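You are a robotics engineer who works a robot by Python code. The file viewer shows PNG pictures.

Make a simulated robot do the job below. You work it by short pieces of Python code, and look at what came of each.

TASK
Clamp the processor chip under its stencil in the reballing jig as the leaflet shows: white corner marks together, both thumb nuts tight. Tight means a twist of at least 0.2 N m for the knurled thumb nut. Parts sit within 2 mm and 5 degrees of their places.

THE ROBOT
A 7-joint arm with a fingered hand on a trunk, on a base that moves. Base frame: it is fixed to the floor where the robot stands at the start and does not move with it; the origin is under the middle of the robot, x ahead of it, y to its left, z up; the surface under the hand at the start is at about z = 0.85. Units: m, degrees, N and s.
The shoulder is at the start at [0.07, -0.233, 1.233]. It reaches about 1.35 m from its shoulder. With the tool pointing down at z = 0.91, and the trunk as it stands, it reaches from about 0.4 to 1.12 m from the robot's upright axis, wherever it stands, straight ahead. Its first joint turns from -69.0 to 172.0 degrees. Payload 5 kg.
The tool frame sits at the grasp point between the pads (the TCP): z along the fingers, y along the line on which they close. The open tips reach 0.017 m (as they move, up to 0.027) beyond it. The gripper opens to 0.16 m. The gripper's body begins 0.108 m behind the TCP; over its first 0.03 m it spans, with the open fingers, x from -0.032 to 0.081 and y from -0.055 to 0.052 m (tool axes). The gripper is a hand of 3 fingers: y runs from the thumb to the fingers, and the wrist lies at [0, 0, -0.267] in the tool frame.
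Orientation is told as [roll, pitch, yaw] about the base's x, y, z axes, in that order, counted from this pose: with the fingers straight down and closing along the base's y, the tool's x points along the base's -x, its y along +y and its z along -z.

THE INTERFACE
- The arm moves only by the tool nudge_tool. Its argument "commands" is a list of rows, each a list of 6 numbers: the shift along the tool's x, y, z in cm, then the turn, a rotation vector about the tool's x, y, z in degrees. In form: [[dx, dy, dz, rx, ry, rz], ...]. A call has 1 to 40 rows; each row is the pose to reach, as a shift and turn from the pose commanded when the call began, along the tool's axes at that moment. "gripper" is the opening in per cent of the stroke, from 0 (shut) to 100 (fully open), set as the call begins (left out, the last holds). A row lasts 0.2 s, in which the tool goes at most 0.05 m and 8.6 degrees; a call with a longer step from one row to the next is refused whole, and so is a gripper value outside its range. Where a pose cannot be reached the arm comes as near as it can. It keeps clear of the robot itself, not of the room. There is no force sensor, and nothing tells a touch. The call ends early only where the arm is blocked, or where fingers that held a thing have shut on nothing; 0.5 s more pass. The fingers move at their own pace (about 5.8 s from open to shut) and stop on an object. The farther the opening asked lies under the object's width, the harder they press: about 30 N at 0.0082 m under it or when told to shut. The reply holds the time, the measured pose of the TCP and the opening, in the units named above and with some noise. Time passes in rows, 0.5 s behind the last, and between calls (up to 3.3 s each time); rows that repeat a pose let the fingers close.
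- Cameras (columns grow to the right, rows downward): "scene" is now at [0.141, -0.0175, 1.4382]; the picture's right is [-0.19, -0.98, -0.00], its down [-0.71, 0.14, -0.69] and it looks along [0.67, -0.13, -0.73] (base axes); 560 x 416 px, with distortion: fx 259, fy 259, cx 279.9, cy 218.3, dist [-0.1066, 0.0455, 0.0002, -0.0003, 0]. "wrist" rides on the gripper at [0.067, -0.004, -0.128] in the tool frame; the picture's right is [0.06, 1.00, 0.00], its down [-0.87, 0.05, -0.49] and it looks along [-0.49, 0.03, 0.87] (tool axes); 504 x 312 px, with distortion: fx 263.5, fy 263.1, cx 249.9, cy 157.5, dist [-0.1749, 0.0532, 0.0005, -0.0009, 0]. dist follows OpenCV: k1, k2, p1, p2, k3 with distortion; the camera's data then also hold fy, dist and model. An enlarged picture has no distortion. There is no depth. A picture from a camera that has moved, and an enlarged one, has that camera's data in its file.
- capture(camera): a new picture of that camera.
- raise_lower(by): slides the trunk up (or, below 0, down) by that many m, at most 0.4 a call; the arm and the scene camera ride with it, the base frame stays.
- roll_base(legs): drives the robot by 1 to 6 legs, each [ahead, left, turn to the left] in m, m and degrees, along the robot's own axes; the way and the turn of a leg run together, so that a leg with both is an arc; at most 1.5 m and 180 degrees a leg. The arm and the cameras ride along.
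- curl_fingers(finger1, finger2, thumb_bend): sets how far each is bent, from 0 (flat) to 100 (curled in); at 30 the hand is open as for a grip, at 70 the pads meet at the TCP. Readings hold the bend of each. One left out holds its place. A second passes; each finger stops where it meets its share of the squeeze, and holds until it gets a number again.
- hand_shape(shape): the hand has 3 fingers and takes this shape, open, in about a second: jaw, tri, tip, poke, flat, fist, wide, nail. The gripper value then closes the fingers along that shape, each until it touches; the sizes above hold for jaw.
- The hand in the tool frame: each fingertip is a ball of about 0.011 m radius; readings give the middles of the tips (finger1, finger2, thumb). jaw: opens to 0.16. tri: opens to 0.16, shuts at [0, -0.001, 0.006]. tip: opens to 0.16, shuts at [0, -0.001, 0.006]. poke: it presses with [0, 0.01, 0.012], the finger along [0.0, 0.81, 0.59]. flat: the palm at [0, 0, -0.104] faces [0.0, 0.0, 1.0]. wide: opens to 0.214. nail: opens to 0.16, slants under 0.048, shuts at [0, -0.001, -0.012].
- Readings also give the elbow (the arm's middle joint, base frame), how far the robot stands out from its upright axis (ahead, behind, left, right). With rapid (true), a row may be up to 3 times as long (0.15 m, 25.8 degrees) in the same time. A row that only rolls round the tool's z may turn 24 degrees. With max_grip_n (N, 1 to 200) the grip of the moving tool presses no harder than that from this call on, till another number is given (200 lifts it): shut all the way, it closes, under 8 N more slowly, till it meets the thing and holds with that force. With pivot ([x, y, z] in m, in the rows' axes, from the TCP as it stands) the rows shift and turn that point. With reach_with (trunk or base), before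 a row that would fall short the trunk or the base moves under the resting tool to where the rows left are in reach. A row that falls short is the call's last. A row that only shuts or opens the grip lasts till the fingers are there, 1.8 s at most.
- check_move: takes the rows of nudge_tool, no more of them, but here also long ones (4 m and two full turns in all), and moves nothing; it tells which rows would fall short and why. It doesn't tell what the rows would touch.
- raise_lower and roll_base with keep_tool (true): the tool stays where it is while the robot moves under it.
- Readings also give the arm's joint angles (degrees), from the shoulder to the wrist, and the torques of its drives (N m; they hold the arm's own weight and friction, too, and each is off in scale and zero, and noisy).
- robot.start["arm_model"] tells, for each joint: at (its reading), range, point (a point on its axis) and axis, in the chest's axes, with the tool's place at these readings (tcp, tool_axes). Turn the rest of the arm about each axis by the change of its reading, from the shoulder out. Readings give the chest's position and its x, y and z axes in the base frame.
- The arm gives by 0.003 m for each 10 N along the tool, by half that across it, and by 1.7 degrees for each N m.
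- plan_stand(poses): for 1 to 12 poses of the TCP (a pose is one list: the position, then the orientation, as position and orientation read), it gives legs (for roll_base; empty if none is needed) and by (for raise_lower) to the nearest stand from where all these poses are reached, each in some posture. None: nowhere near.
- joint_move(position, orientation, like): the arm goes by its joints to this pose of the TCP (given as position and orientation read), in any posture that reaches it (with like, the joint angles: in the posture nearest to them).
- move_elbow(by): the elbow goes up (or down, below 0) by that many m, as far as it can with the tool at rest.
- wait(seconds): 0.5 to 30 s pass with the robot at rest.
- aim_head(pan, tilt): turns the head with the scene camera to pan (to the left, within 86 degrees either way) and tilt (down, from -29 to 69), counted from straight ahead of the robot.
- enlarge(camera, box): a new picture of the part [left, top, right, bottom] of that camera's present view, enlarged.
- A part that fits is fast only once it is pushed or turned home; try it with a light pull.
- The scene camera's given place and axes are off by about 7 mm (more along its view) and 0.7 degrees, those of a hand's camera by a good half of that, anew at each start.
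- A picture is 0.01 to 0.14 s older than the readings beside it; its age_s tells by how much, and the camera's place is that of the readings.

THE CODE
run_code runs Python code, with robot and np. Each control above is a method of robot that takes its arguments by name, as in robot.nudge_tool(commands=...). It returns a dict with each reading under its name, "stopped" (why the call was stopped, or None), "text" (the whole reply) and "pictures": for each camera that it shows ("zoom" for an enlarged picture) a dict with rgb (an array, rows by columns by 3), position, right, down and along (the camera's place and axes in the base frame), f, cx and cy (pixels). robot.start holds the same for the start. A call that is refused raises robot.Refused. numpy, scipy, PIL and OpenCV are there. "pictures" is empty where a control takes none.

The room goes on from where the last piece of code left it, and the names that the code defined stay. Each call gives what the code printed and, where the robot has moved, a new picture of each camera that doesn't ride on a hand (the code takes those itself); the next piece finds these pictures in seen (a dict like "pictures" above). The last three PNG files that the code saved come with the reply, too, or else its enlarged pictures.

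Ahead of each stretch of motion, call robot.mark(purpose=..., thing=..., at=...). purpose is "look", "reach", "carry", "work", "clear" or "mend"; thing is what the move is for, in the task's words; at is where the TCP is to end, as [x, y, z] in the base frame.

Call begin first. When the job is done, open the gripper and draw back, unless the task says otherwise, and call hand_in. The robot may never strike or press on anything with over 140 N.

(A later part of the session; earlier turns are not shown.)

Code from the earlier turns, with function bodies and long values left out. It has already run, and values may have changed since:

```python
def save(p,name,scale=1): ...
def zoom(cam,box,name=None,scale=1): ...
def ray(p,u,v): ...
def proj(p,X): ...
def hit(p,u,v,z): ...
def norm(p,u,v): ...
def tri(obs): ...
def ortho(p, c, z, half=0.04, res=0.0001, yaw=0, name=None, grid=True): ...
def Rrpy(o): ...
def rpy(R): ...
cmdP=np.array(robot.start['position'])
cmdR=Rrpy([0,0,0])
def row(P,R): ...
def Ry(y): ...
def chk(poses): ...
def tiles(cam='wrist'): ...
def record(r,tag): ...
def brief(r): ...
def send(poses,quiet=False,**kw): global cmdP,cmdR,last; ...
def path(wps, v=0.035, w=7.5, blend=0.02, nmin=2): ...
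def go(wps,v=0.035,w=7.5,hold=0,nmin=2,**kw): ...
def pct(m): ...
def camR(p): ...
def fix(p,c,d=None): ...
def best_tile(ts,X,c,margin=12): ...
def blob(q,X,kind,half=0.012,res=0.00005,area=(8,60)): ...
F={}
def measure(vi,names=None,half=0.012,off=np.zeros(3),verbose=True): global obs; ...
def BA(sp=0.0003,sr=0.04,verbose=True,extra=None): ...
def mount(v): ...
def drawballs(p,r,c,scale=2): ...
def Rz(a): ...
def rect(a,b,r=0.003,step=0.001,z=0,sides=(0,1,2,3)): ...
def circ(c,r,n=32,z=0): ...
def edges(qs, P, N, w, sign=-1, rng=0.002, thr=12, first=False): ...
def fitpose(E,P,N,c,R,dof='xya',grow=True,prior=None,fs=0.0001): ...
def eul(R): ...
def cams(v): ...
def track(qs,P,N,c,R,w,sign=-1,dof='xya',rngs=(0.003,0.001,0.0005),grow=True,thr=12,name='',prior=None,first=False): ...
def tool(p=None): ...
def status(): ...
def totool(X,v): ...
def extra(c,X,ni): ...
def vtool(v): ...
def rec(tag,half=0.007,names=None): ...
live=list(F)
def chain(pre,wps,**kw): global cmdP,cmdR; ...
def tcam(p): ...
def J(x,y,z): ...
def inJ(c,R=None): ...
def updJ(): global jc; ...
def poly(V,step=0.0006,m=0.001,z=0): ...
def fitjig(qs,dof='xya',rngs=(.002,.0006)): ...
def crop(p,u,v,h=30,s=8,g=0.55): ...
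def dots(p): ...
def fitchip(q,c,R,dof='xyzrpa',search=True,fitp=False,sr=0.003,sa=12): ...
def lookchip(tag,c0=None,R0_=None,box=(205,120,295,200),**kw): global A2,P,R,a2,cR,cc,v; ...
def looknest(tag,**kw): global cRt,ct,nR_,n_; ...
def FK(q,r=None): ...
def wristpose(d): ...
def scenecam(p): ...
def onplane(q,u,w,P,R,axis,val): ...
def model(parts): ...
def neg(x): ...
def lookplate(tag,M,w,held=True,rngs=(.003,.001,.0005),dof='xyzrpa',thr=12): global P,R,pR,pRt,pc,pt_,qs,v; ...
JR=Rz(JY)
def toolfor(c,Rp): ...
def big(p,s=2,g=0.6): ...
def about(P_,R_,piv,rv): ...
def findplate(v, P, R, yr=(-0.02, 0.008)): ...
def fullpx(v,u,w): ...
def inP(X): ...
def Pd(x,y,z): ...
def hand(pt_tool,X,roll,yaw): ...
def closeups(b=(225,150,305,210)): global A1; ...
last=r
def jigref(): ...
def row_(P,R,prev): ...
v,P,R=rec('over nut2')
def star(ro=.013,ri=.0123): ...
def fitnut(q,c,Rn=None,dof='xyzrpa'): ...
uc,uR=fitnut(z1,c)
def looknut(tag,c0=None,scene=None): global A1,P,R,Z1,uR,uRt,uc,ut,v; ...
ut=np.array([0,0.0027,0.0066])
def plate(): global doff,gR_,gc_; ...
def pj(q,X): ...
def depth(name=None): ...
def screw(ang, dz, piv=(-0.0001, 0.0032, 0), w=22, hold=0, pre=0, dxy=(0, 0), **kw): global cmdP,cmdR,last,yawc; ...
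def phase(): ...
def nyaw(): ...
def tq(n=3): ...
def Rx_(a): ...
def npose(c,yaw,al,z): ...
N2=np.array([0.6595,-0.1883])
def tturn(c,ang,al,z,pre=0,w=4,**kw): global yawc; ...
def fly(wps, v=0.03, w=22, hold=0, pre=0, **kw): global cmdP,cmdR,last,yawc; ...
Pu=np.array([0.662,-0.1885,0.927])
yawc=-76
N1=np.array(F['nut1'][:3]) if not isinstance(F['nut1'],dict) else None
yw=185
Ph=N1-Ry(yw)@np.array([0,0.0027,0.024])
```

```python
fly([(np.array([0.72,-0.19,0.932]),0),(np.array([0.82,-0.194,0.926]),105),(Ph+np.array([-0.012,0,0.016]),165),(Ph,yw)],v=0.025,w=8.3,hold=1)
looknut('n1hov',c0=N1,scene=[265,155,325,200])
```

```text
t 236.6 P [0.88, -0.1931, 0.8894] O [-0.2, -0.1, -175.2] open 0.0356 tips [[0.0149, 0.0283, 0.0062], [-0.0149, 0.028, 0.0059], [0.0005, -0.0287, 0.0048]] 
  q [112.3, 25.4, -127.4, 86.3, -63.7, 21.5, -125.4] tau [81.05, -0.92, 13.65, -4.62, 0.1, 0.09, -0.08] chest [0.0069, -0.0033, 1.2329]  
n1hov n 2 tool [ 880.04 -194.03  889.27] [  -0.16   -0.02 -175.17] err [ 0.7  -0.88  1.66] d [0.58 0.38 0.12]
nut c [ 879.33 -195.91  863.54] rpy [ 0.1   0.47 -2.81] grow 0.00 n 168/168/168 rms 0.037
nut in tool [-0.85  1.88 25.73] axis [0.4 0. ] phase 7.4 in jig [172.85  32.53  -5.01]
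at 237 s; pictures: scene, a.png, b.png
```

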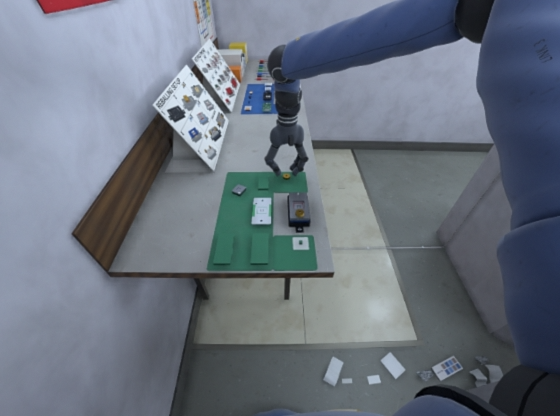

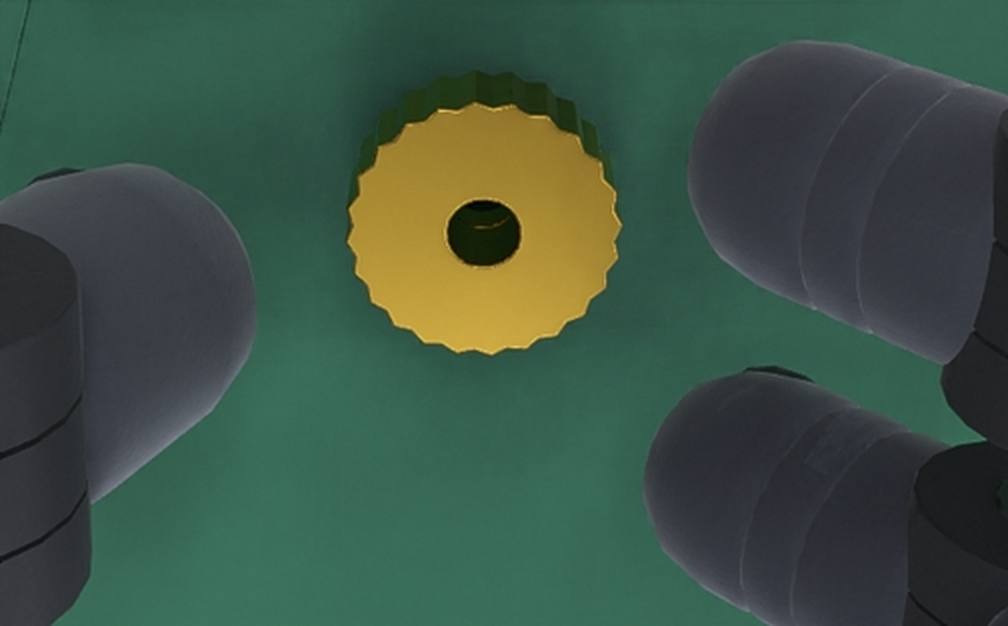

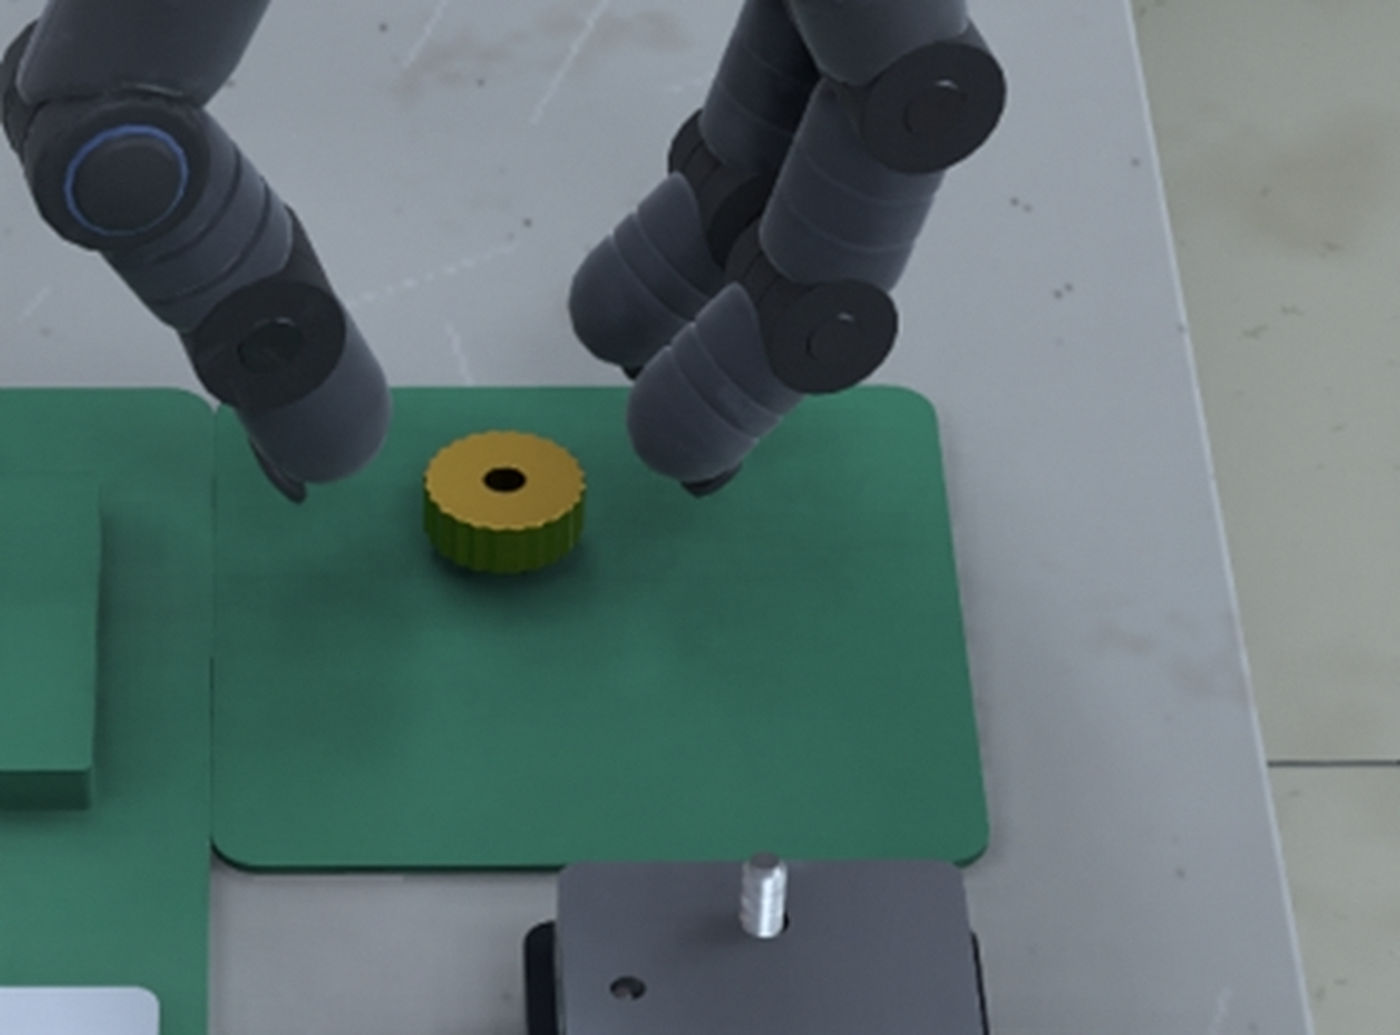

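```python
d=R@(ut-np.array([-0.0003,0.0028,0.0068]))
fly([(cmdP+d,184.5)],v=0.006,w=8,hold=1,gripper=pct(0.027))
looknut('n1dn',c0=uc,scene=[265,155,325,200])
```

```text
t 238.2 P [0.8787, -0.1921, 0.8699] O [-0.3, 0.0, -175.4] open 0.0268 tips [[0.0149, 0.024, 0.0061], [-0.0154, 0.0245, 0.006], [0.0005, -0.0246, 0.005]] 
  q [109.0, 26.4, -124.0, 85.7, -65.8, 18.6, -126.5] tau [76.58, -0.48, 11.14, -5.73, 0.19, 0.14, 0.12] chest [0.0053, -0.0045, 1.2347]  
n1dn n 1 tool [ 879.16 -192.38  870.22] [  -0.29   -0.08 -175.17] err [ 0.47 -0.16  1.54] d [ 0.16 -0.03 -0.08]
nut c [ 878.94 -195.96  862.84] rpy [-0.02  0.6  -2.72] grow 0.00 n 168/168/168 rms 0.044
nut in tool [-0.52  3.58  7.36] axis [ 0.5 -0.2] phase 7.4 in jig [172.47  32.4   -5.71]
at 238 s; pictures: scene, a.png, b.png
```

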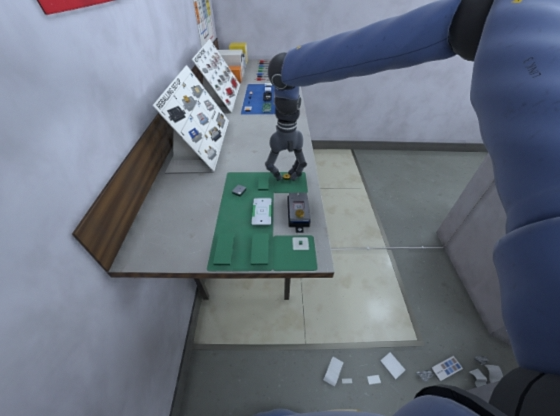

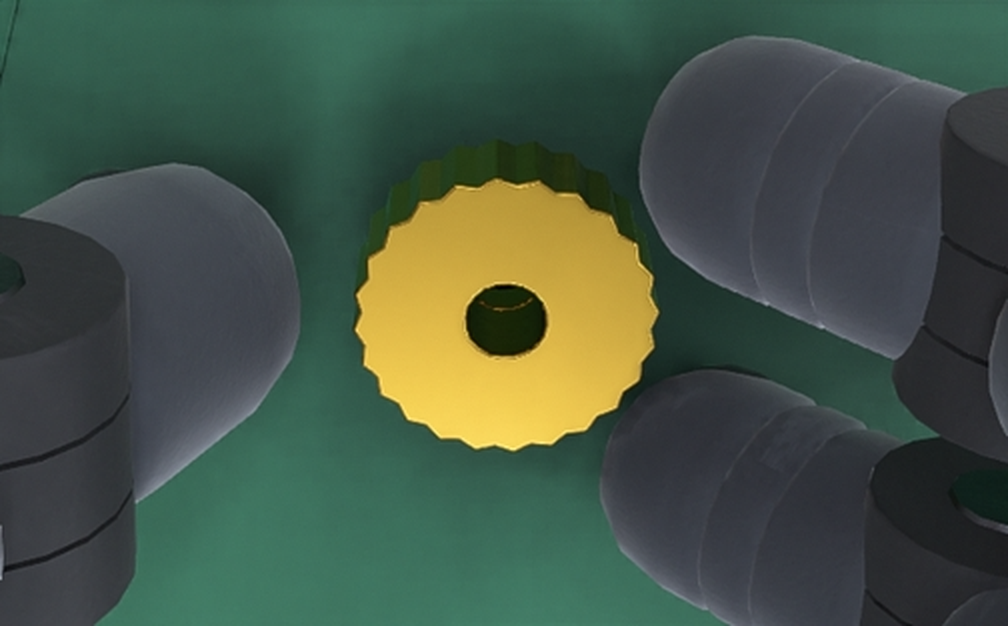

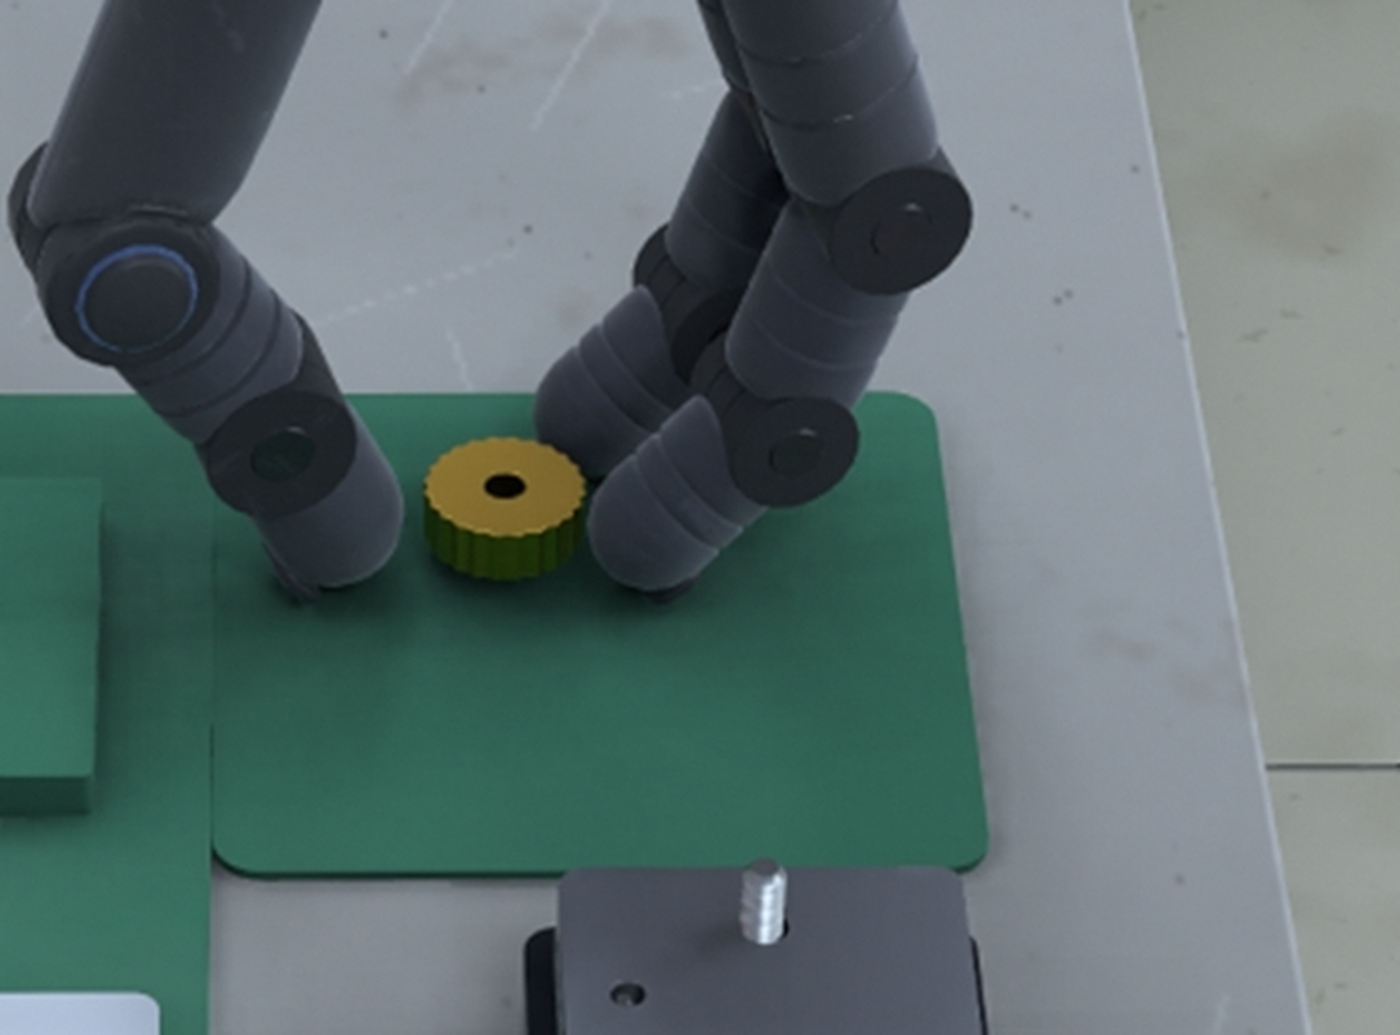

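```python
live=[n for n in live if n!='nut1']
send([(cmdP,cmdR)]*2,gripper=0,max_grip_n=10)
looknut('n1grip',c0=uc)
```

```text
t 239.8 P [0.8789, -0.1918, 0.8699] O [-0.2, -0.1, -175.7] open 0.0144 tips [[0.0152, 0.0172, 0.0054], [-0.0151, 0.0157, 0.0066], [0.0008, -0.019, 0.0052]] 
  q [109.0, 26.3, -123.9, 85.5, -66.0, 18.7, -126.1] tau [78.63, -2.56, 9.09, -4.15, -0.63, -0.03, 0.07] chest [0.0054, -0.0043, 1.2347]  
n1grip n 1 tool [ 879.31 -191.6   870.53] [  -0.17   -0.12 -175.72] err [0.61 0.63 1.85] d [ 0.08 -0.12 -0.22]
nut c [ 879.79 -193.91  863.27] rpy [ 0.59  1.25 -4.72] grow 0.00 n 118/118/168 rms 0.067
nut in tool [0.32 2.36 7.26] axis [1.  0.6] phase 6.0 in jig [172.94  34.58  -5.28]
at 240 s; pictures: scene, a.png
```

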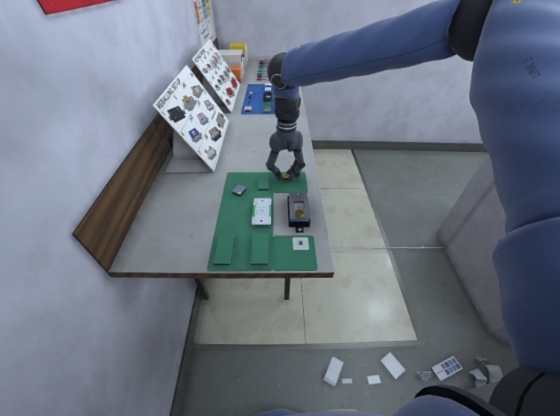

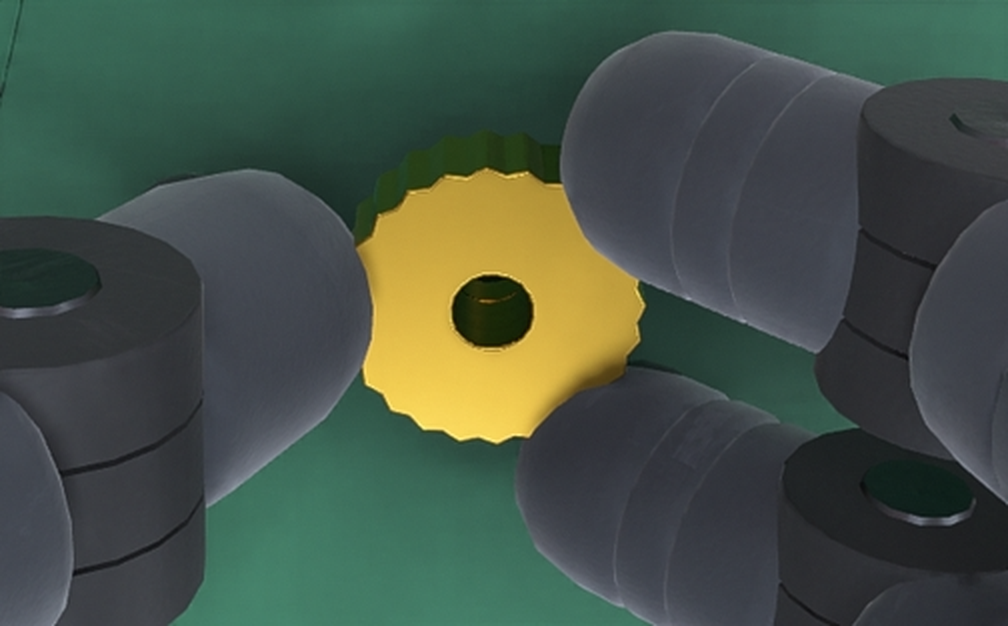

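```python
SX=45;S1=J(45,0,26);yw=239
Ph=S1+np.array([0,0,0.013+0.004])-Ry(yw)@ut
print(chk([(Ph,yw),(Ph,yw+4)]))
robot.mark(purpose='carry',thing='thumb nut',at=[float(x) for x in Ph-np.array([0,0,0.011])])
fly([(cmdP+np.array([0,0,0.024]),yawc)],v=0.008,w=8)
looknut('n1lift')
assert abs(ut[2]-0.0075)<0.0015 and np.degrees(abs(uRt[:2,2]).max())<4
Ph=S1+np.array([0,0,0.013+0.004])-Ry(yw)@ut
fly([(cmdP+np.array([-0.03,-0.003,0.028]),198),(Ph+np.array([0.012,0.001,0.007]),yw-3),(Ph,yw)],v=0.017,w=8,hold=1)
looknut('n1hov2',scene=[265,170,335,225]);st=plate()
```

```text
every row is in reach
fingertips at the last pose, as now bent (base frame): [[0.767, -0.198, 0.914], [0.752, -0.224, 0.914], [0.728, -0.195, 0.915]]
t 241.4 P [0.8789, -0.1925, 0.8938] O [0.0, -0.2, -175.8] open 0.0144 tips [[0.0152, 0.0172, 0.0054], [-0.0151, 0.0157, 0.0066], [0.0008, -0.019, 0.0052]] 
  q [110.5, 26.4, -123.5, 85.8, -67.4, 19.7, -126.3] tau [81.77, -1.3, 12.19, -5.04, -0.08, 0.37, 0.34] chest [0.0057, -0.0046, 1.2347]  
n1lift n 0 tool [ 878.77 -192.83  895.39] [  -0.08   -0.25 -175.78] err [ 0.07 -0.6   2.71] d [0. 0. 0.]
nut c [ 879.26 -195.26  888.14] rpy [ 0.53  1.4  -4.66] grow 0.00 n 115/115/168 rms 0.060
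nut in tool [0.34 2.47 7.24] axis [1.1 0.7] phase 6.1 in jig [172.66  33.15  19.59]
t 244.0 P [0.7442, -0.2051, 0.921] O [-0.2, -0.1, -121.0] open 0.014 tips [[0.0152, 0.0172, 0.0054], [-0.0151, 0.0157, 0.0066], [0.0008, -0.019, 0.0052]] 
  q [119.9, 33.3, -128.2, 108.5, -62.9, 16.9, -168.1] tau [70.37, -5.59, 13.4, -5.39, -0.14, 0.33, 0.3] chest [0.0052, -0.0056, 1.2333]  
n1hov2 n 0 tool [ 744.14 -204.09  918.76] [  -0.21   -0.13 -120.95] err [-1.27 -0.42 -0.02] d [0. 0. 0.]
nut c [ 746.18 -205.08  911.21] rpy [-0.71  0.75  5.18] grow 0.00 n 117/117/168 rms 0.066
nut in tool [0.22 2.29 7.54] axis [ 0.9 -0. ] phase 6.1 in jig [43.58 -0.69 42.66]
row 0.00 n 77/78/142 rms 0.075 plate [-1.02 -0.82 14.9 ] [0.   0.   0.03] | nut top rel stud [-0.14  0.21 42.66] bottom [-0.26  0.01 29.67]
at 244 s; pictures: scene, a.png, b.png
```

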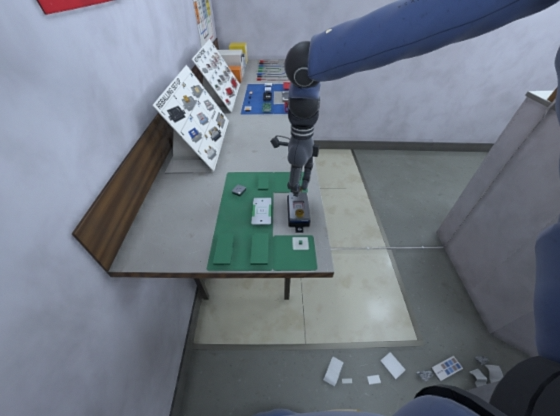

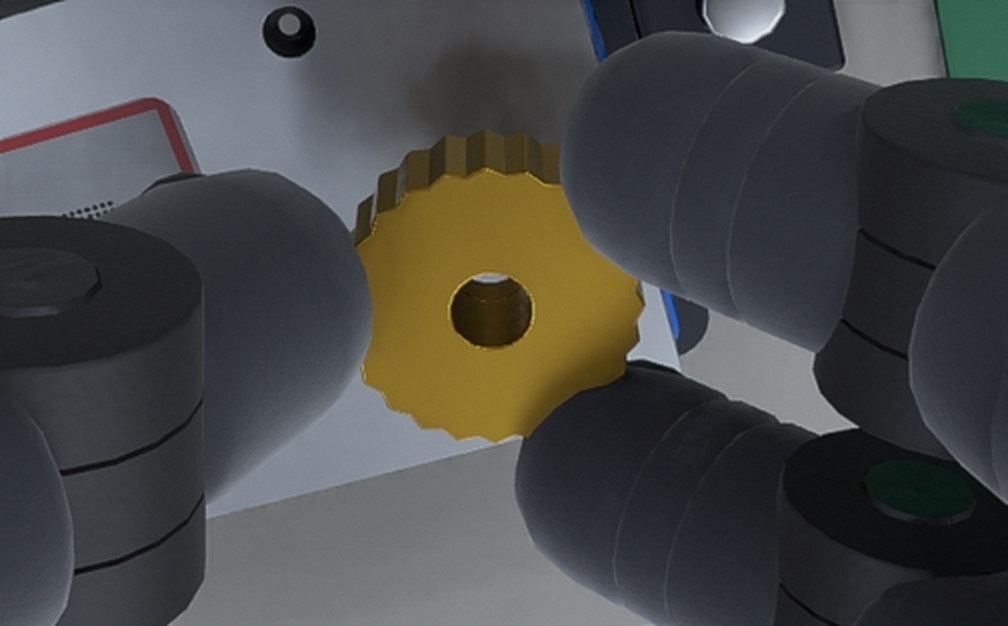

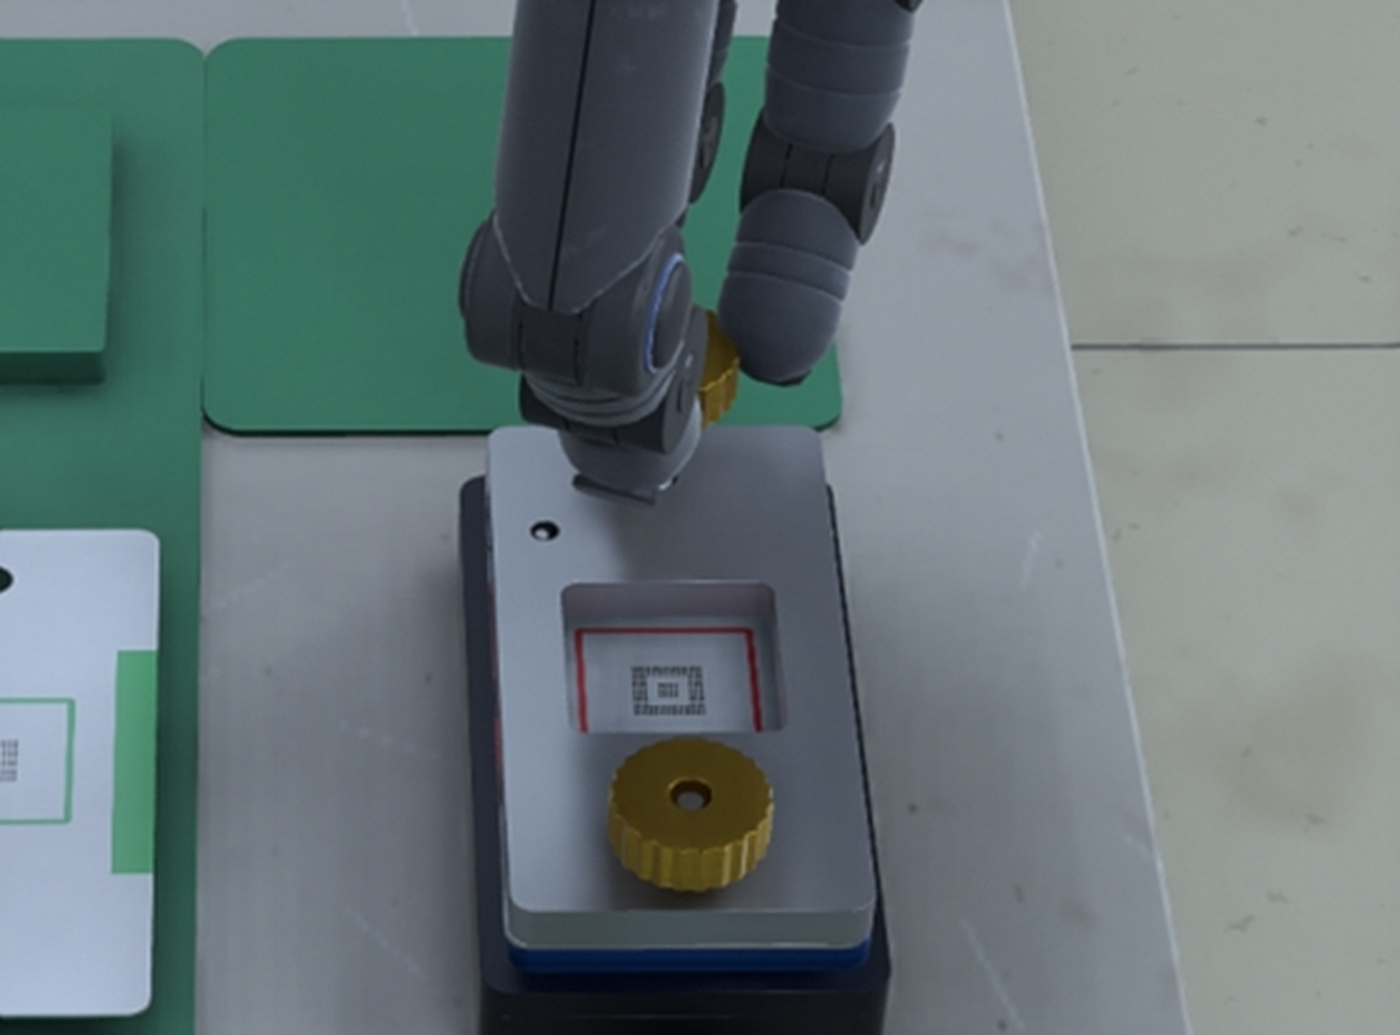

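```python
u0=ut.copy()
fly([(cmdP+JR@np.array([0.0,0.1,-7.0])/1000,yawc)],v=0.0025)
looknut('n1a');st=plate()
if abs(ut[2]-u0[2])<0.0008 and np.degrees(abs(uRt[:2,2]).max())<2.5 and np.linalg.norm((uc-st)[:2])<0.0011:
    fly([(cmdP+np.array([0,0,-0.0056]),yawc)],v=0.0025)
    looknut('n1b');st=plate();depth()
```

```text
t 245.1 P [0.7463, -0.2035, 0.9136] O [-0.2, -0.2, -121.1] open 0.014 tips [[0.0152, 0.0172, 0.0054], [-0.0151, 0.0157, 0.0066], [0.0008, -0.019, 0.0052]] 
  q [119.4, 33.2, -128.3, 108.3, -62.7, 16.5, -168.1] tau [70.85, -4.75, 12.51, -5.21, 0.21, 0.1, 0.17] chest [0.0052, -0.0056, 1.2333]  
n1a n 0 tool [ 746.02 -204.61  913.52] [  -0.2    -0.   -121.03] err [ 0.6  -1.03  1.73] d [0. 0. 0.]
nut c [ 748.08 -205.58  906.02] rpy [-0.56  0.6   5.09] grow 0.00 n 116/116/168 rms 0.063
nut in tool [0.23 2.29 7.49] axis [ 0.8 -0. ] phase 6.1 in jig [45.54 -0.84 37.47]
row 0.00 n 69/80/142 rms 0.091 plate [-0.11 -0.96 14.9 ] [0.   0.   0.01] | nut top rel stud [ 0.92  0.23 37.47] bottom [ 0.82  0.07 24.47]
t 246.2 P [0.7469, -0.2038, 0.908] O [-0.2, -0.2, -121.1] open 0.0139 tips [[0.0152, 0.0172, 0.0054], [-0.0151, 0.0157, 0.0066], [-0.0008, -0.0197, 0.0051]] 
  q [118.9, 33.2, -128.4, 108.2, -62.4, 16.1, -168.0] tau [72.55, -3.29, 12.15, -7.22, 0.2, -0.13, 0.28] chest [0.005, -0.0056, 1.2333]  
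n1b n 0 tool [ 746.36 -203.85  906.65] [  -0.2     0.07 -121.07] err [ 0.94 -0.27  0.46] d [0. 0. 0.]
nut c [ 748.22 -204.78  899.58] rpy [-0.09  0.01  5.1 ] grow 0.00 n 117/117/168 rms 0.061
nut in tool [0.15 2.1  7.06] axis [ 0.1 -0.3] phase 6.2 in jig [45.54 -0.03 31.03]
row 0.00 n 68/78/142 rms 0.072 plate [ 0.82 -0.18 14.9 ] [0.   0.   0.04] | nut top rel stud [-0.02  0.23 31.03] bottom [-0.02  0.21 18.03]
stud tip 5.66 mm under nut top (score 30.9)
at 246 s; pictures: scene, a.png
```

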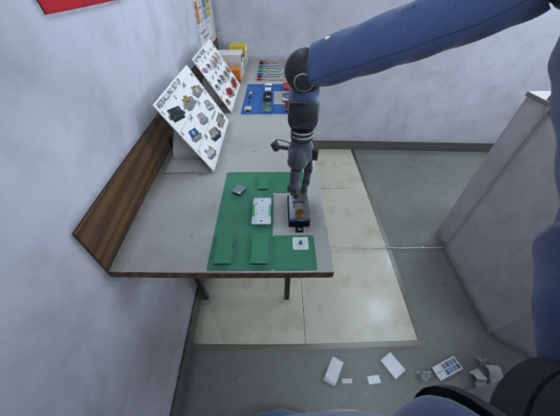

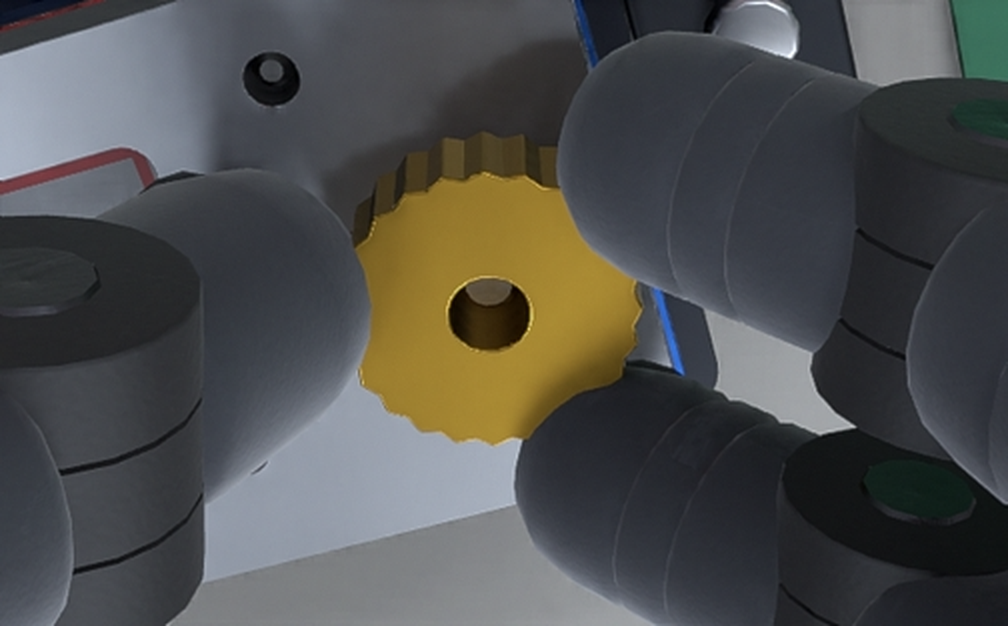

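```python
robot.mark(purpose='work',thing='thumb nut',at=[float(x) for x in J(45,0,35)])
print(cmdP+cmdR@np.array([0.0001,0.0023,0]),S1)
screw(336,1.3,piv=(0.0001,0.0023,0),w=20,dxy=(0.0003,0))
looknut('n1c',c0=J(45,0,30.7));st=plate();depth();print(yawc,cmdP)
```

```text
[ 0.7475 -0.2047  0.9062] [ 0.7477 -0.2047  0.8946]
t 250.4 P [0.7451, -0.2045, 0.905] O [-0.3, 0.0, -97.1] open 0.0143 tips [[0.0152, 0.0172, 0.0054], [-0.0151, 0.0157, 0.0066], [-0.0008, -0.0197, 0.0051]] 
  q [110.1, 37.3, -114.9, 107.1, -73.8, 11.5, 165.0] tau [69.5, -5.7, 12.68, -3.85, 0.39, 0.16, 0.05] chest [0.0051, -0.006, 1.2331]  
n1c n 0 tool [ 744.86 -205.53  906.37] [ -0.29  -0.06 -97.04] err [-0.6  -1.04  1.49] d [0. 0. 0.]
nut c [ 747.   -205.92  899.3 ] rpy [-0.38 -0.12  1.36] grow 0.00 n 117/117/168 rms 0.066
nut in tool [-0.11  2.21  7.06] axis [ 0.3 -0.5] phase 8.4 in jig [44.54 -1.37 30.75]
row 0.00 n 70/92/142 rms 0.081 plate [-1.04 -1.65 14.9 ] [ 0.    0.   -0.04] | nut top rel stud [ 0.84  0.42 30.75] bottom [ 0.88  0.34 17.75]
stud tip 4.70 mm under nut top (score 34.8)
-97.0 [ 0.7455 -0.2045  0.9049]
at 250 s; pictures: scene, a.png
```

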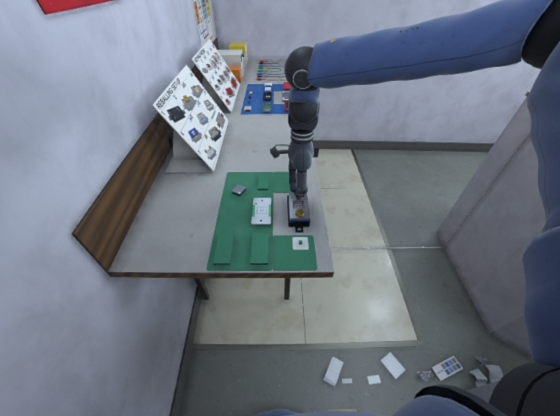

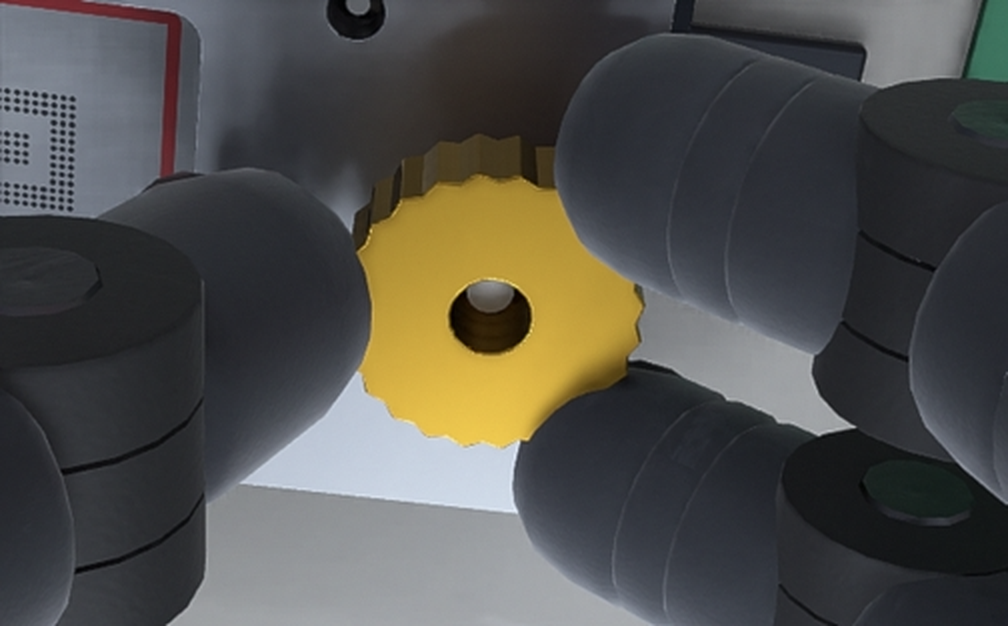

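```python
h0=4.70;pv=(0,0.0027,0)
for i,dz in enumerate((0.9,0.3,0.2)):
    screw(-330,0,piv=pv,pre=1,gripper=pct(0.028),dxy=(-0.0003,0) if i==0 else (0,0))
    if last['stopped']: break
    screw(330,dz,piv=pv,pre=1,gripper=0,max_grip_n=10)
    looknut('n1d%d'%i,c0=J(45,0,29.8-0.9*i));h=depth();print(yawc,cmdP)
    if last['stopped'] or abs(h0-h-0.92)>0.2: break
    h0=h
```

```text
t 255.6 P [0.7459, -0.2026, 0.9069] O [0.1, 0.1, -127.2] open 0.0299 tips [[0.015, 0.0238, 0.0058], [-0.0149, 0.0251, 0.0066], [0.0001, -0.0267, 0.0041]] 
  q [125.2, 28.1, -139.5, 109.3, -51.5, 19.1, -158.5] tau [71.31, -3.54, 11.28, -7.9, 0.18, 0.21, 0.19] chest [0.0045, -0.0038, 1.2343]  
t 260.6 P [0.7444, -0.2045, 0.9053] O [-0.2, -0.1, -97.2] open 0.0156 tips [[0.0147, 0.0167, 0.0053], [-0.0147, 0.0161, 0.0055], [-0.0001, -0.0208, 0.0034]] 
  q [111.4, 36.9, -116.9, 107.3, -72.2, 12.1, 165.4] tau [69.24, -3.35, 10.99, -5.13, -0.45, 0.07, 0.2] chest [0.0055, -0.0048, 1.2333]  
n1d0 n 0 tool [ 744.67 -205.77  905.89] [ -0.22  -0.08 -97.15] err [-0.48 -1.27  1.9 ] d [0. 0. 0.]
nut c [ 747.02 -205.84  898.51] rpy [-0.23 -0.09  4.47] grow 0.00 n 115/115/168 rms 0.057
nut in tool [0.23 2.37 7.37] axis [ 0.1 -0.4] phase 11.6 in jig [44.55 -1.29 29.96]
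stud tip 3.80 mm under nut top (score 39.1)
-97.0 [ 0.7452 -0.2045  0.904 ]
t 265.4 P [0.7446, -0.2037, 0.9053] O [0.0, 0.1, -126.9] open 0.0284 tips [[0.0151, 0.024, 0.0062], [-0.0147, 0.0238, 0.0053], [0.0009, -0.0265, 0.0046]] 
  q [125.2, 28.0, -139.8, 109.4, -51.1, 19.0, -158.8] tau [69.44, -4.49, 10.8, -7.23, 0.13, 0.16, 0.25] chest [0.0061, -0.0037, 1.2337]  
t 270.4 P [0.7454, -0.2048, 0.9037] O [-0.2, 0.1, -97.3] open 0.0156 tips [[0.0156, 0.0175, 0.0064], [-0.015, 0.0169, 0.0056], [-0.0005, -0.0195, 0.0054]] 
  q [111.1, 36.9, -116.5, 107.3, -72.4, 12.0, 165.6] tau [70.64, -3.56, 12.55, -2.62, 0.09, 0.31, 0.15] chest [0.0041, -0.0049, 1.2346]  
n1d1 n 0 tool [ 745.19 -205.42  905.81] [ -0.36   0.05 -97.35] err [ 0.03 -0.93  2.12] d [0. 0. 0.]
nut c [ 747.69 -206.21  898.17] rpy [-0.33 -0.06 -5.76] grow 0.00 n 122/122/168 rms 0.062
nut in tool [-0.47  2.63  7.62] axis [ 0.4 -0.4] phase 1.6 in jig [45.27 -1.53 29.62]
stud tip 2.90 mm under nut top (score 53.9)
-97.0 [ 0.7452 -0.2045  0.9037]
t 275.4 P [0.745, -0.2026, 0.9039] O [-0.1, 0.2, -126.8] open 0.0282 tips [[0.015, 0.0252, 0.0069], [-0.0145, 0.0255, 0.0059], [-0.0001, -0.026, 0.0047]] 
  q [125.1, 28.2, -139.5, 109.3, -51.4, 19.1, -158.9] tau [69.22, -6.12, 10.67, -7.29, -0.17, 0.27, 0.02] chest [0.0039, -0.0044, 1.2351]  
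t 280.4 P [0.7441, -0.2047, 0.905] O [0.1, 0.2, -97.5] open 0.0141 tips [[0.0141, 0.0157, 0.0066], [-0.0148, 0.0165, 0.0056], [0.0005, -0.0188, 0.0043]] 
  q [110.9, 37.2, -116.3, 107.5, -72.4, 11.5, 165.8] tau [70.61, -0.58, 12.43, -3.57, -1.17, -0.34, -0.03] chest [0.0075, -0.0041, 1.2337]  
n1d2 n 0 tool [ 745.79 -203.92  904.03] [  0.09   0.16 -97.51] err [0.64 0.58 0.55] d [0. 0. 0.]
nut c [ 748.3  -205.16  895.41] rpy [-0.26  0.11  0.4 ] grow 0.00 n 115/115/168 rms 0.062
nut in tool [-0.92  2.63  8.63] axis [0.4 0.2] phase 7.9 in jig [45.68 -0.38 26.86]
stud tip 1.94 mm under nut top (score 115.6)
-97.0 [ 0.7452 -0.2045  0.9035]
at 280 s; pictures: scene, a.png
```

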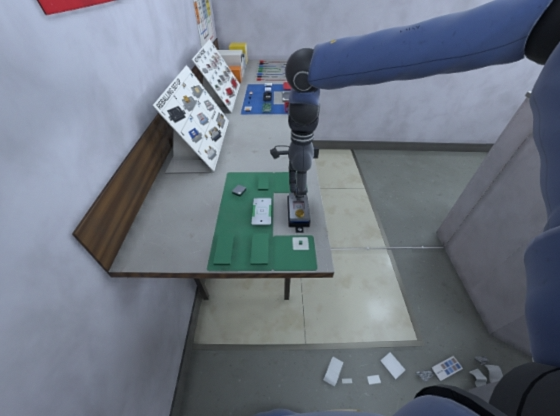

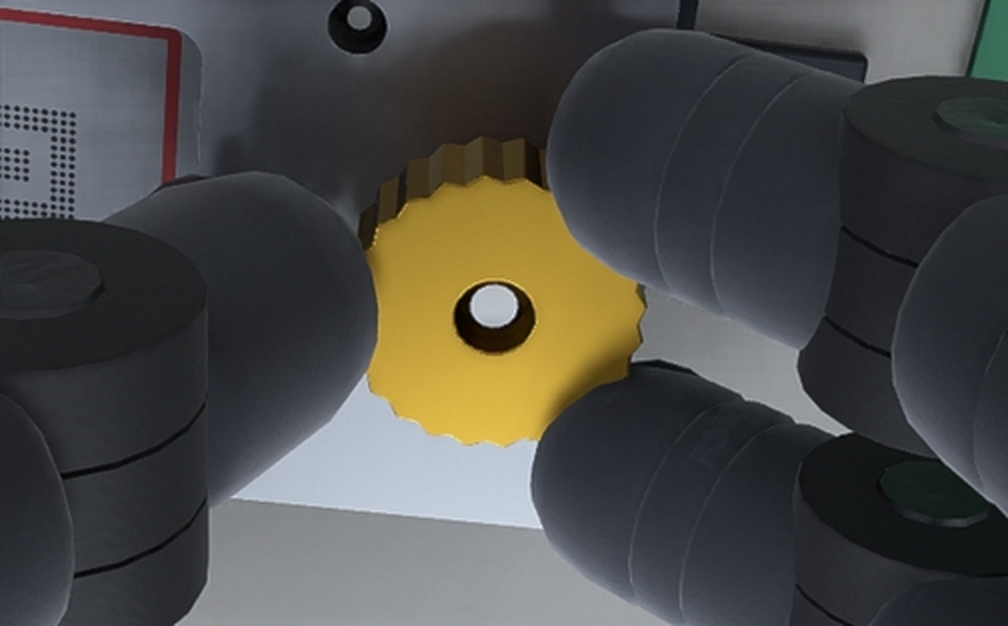

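```python
screw(-330,0,piv=pv,pre=1,gripper=pct(0.028),dxy=(0.0002,-0.0003))
looknut('n1e',c0=J(45,0,27.9));print('nut yaw',nyaw())
screw(165,0.9,piv=pv,pre=1,gripper=0,max_grip_n=14,w=18)
looknut('n1f',c0=J(45,0,27.4),scene=[270,175,320,212]);print('nut yaw',nyaw(),yawc);depth();st=plate()
```

```text
t 285.4 P [0.7466, -0.2017, 0.9055] O [-0.4, 0.1, -127.0] open 0.0285 tips [[0.0149, 0.025, 0.005], [-0.0144, 0.0255, 0.006], [0.0003, -0.0265, 0.0056]] 
  q [125.1, 28.0, -139.7, 109.1, -51.1, 19.4, -158.8] tau [70.67, -4.5, 9.56, -7.44, 0.01, 0.17, -0.09] chest [0.0074, -0.0041, 1.2341]  
n1e n 1 tool [ 746.16 -202.85  904.52] [  -0.31    0.17 -127.02] err [0.28 0.65 1.03] d [-0.29 -0.12  0.13]
nut c [ 747.25 -204.64  896.18] rpy [-0.07 -0.13  0.36] grow 0.00 n 168/168/168 rms 0.041
nut in tool [-0.8   2.    8.33] axis [ 0.1 -0.5] phase 7.4 in jig [44.55 -0.07 27.63]
nut yaw 0.3648232438652965
t 289.2 P [0.7494, -0.2062, 0.9043] O [0.3, -0.2, 67.8] open 0.0148 tips [[0.0144, 0.0158, 0.0051], [-0.015, 0.017, 0.0062], [0.0004, -0.0174, 0.0039]] 
  q [112.2, 36.6, -118.5, 106.7, -70.7, 12.7, 0.1] tau [68.95, -2.69, 13.94, -4.5, -0.25, -0.27, 0.08] chest [0.0047, -0.0044, 1.2337]  
n1f n 3 tool [ 749.63 -206.41  905.27] [ 0.25 -0.12 67.65] err [-0.91 -0.27  2.68] d [-0.31 -1.01  0.69]
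nut c [ 747.4  -204.34  896.36] rpy [ 0.58 -0.13  1.73] grow 0.00 n 104/104/168 rms 0.057
nut in tool [-1.04  2.81  8.92] axis [0.5 0.1] phase 9.1 in jig [44.65  0.26 27.81]
nut yaw 1.7305398792312 68.0
stud tip 1.46 mm under nut top (score 79.4)
row 0.00 n 56/73/142 rms 0.082 plate [-0.8  -0.22 14.9 ] [ 0.   0.  -0.3] | nut top rel stud [ 0.7   0.81 27.81] bottom [ 0.71  0.95 14.82]
at 289 s; pictures: scene, a.png, b.png
```

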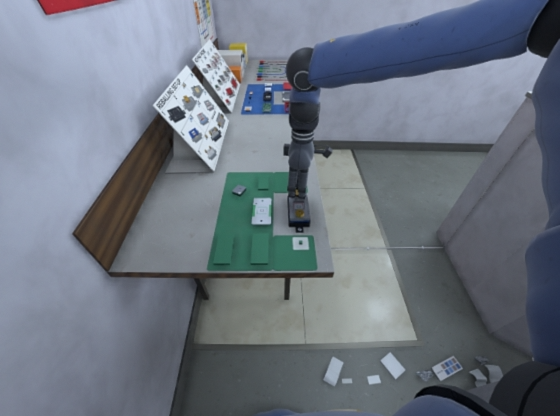

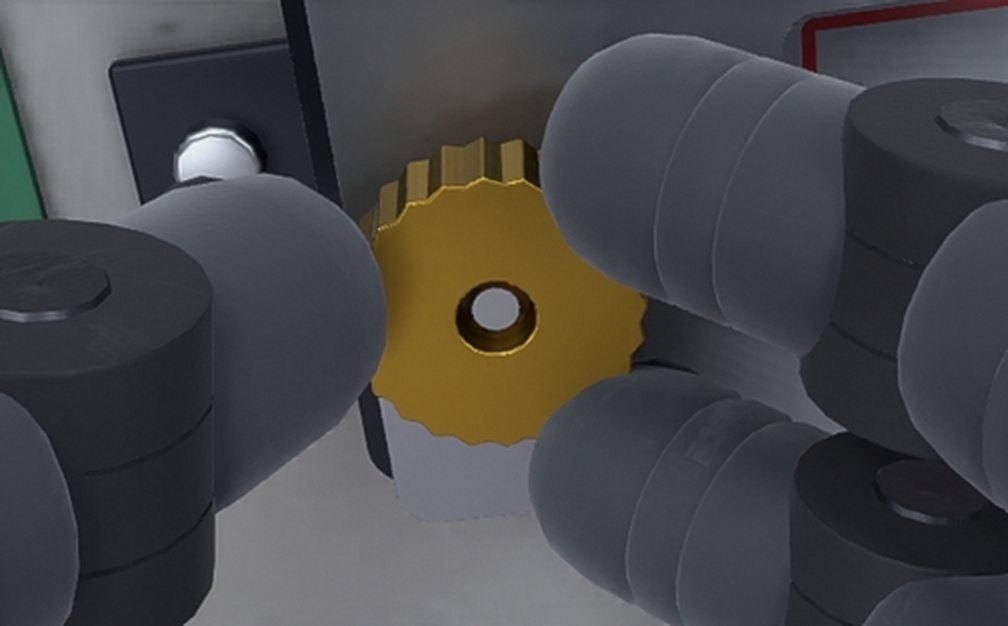

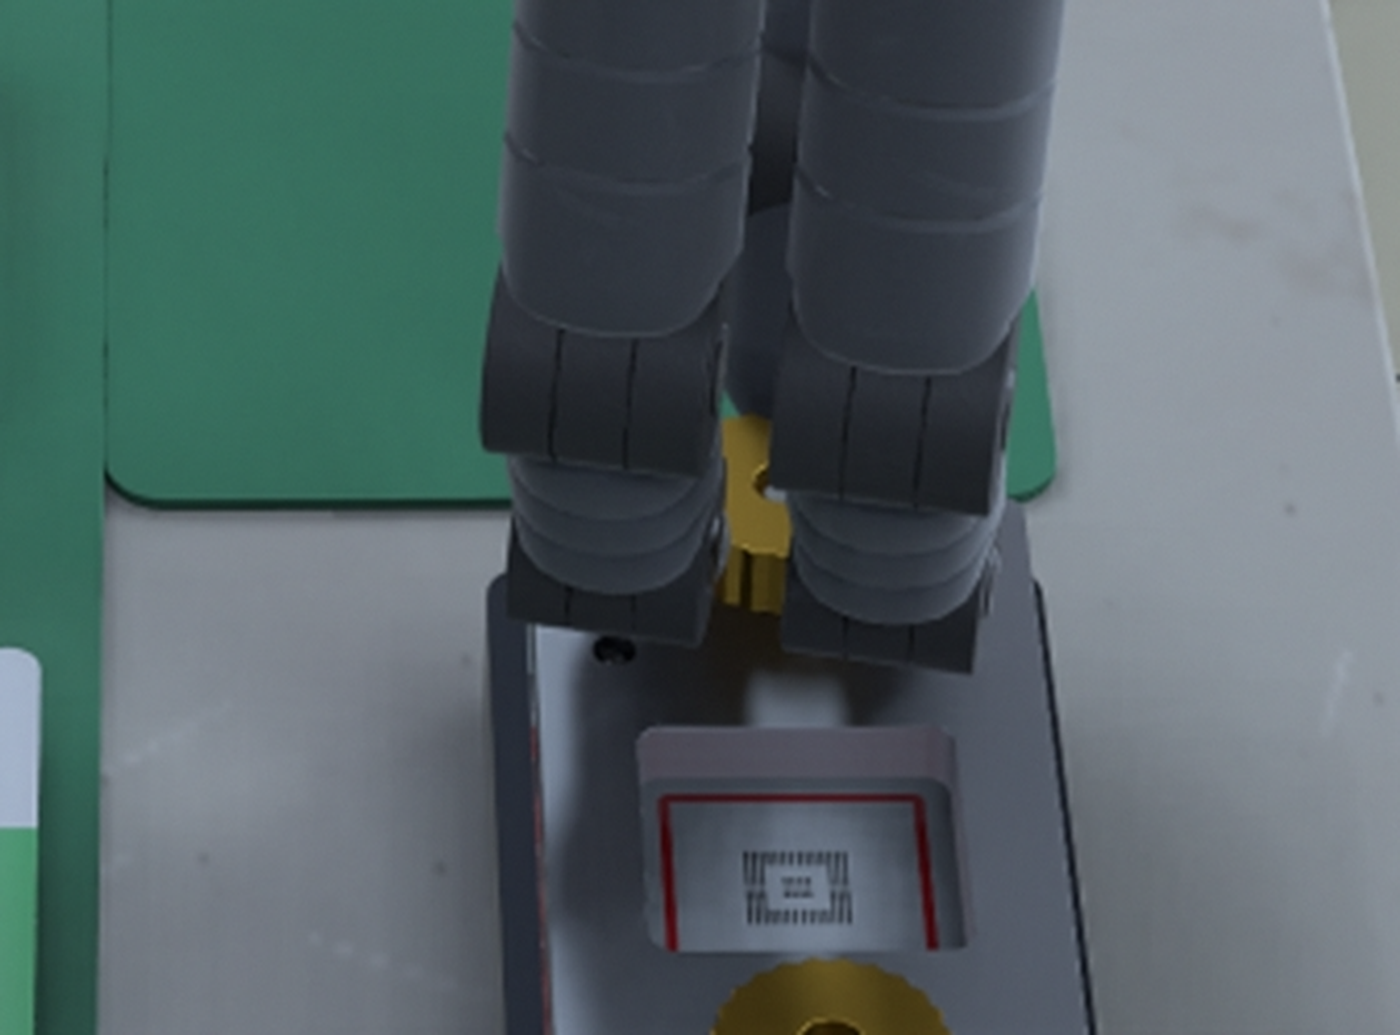

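```python
screw(36,0.3,piv=pv,w=10)
looknut('n1g',c0=J(45,0,27.4));print('nut yaw',nyaw(),yawc);depth()
NF=np.array([0.7476,-0.2046])
print(robot.check_move(commands=[[float(x) for x in row(*npose(NF,y,6,0.8939))] for y in (116,80,44)])['text'])
```

```text
t 290.7 P [0.7489, -0.2075, 0.9041] O [0.2, 0.1, 31.8] open 0.0148 tips [[0.0144, 0.0158, 0.0051], [-0.015, 0.017, 0.0062], [0.0004, -0.0174, 0.0039]] 
  q [110.4, 37.3, -115.7, 106.6, -73.0, 11.7, 35.7] tau [67.01, -4.67, 13.85, -4.81, 0.24, -0.32, -0.03] chest [0.0057, -0.0056, 1.2347]  
n1g n 1 tool [ 748.62 -207.68  905.1 ] [ 0.31  0.03 31.76] err [-0.85 -0.27  2.81] d [-0.48 -0.03  0.01]
nut c [ 748.04 -204.69  895.64] rpy [ 0.61 -0.41 -1.72] grow 0.00 n 105/105/168 rms 0.064
nut in tool [-1.09  2.8   9.47] axis [0.7 0. ] phase 11.5 in jig [45.34  0.03 27.09]
nut yaw 13.278591780647943 32.0
stud tip 1.32 mm under nut top (score 115.0)
every row is in reach
fingertips at the last pose, as now bent (base frame): [[0.728, -0.206, 0.898], [0.748, -0.184, 0.897], [0.762, -0.22, 0.896]]
at 291 s; pictures: scene, a.png
```

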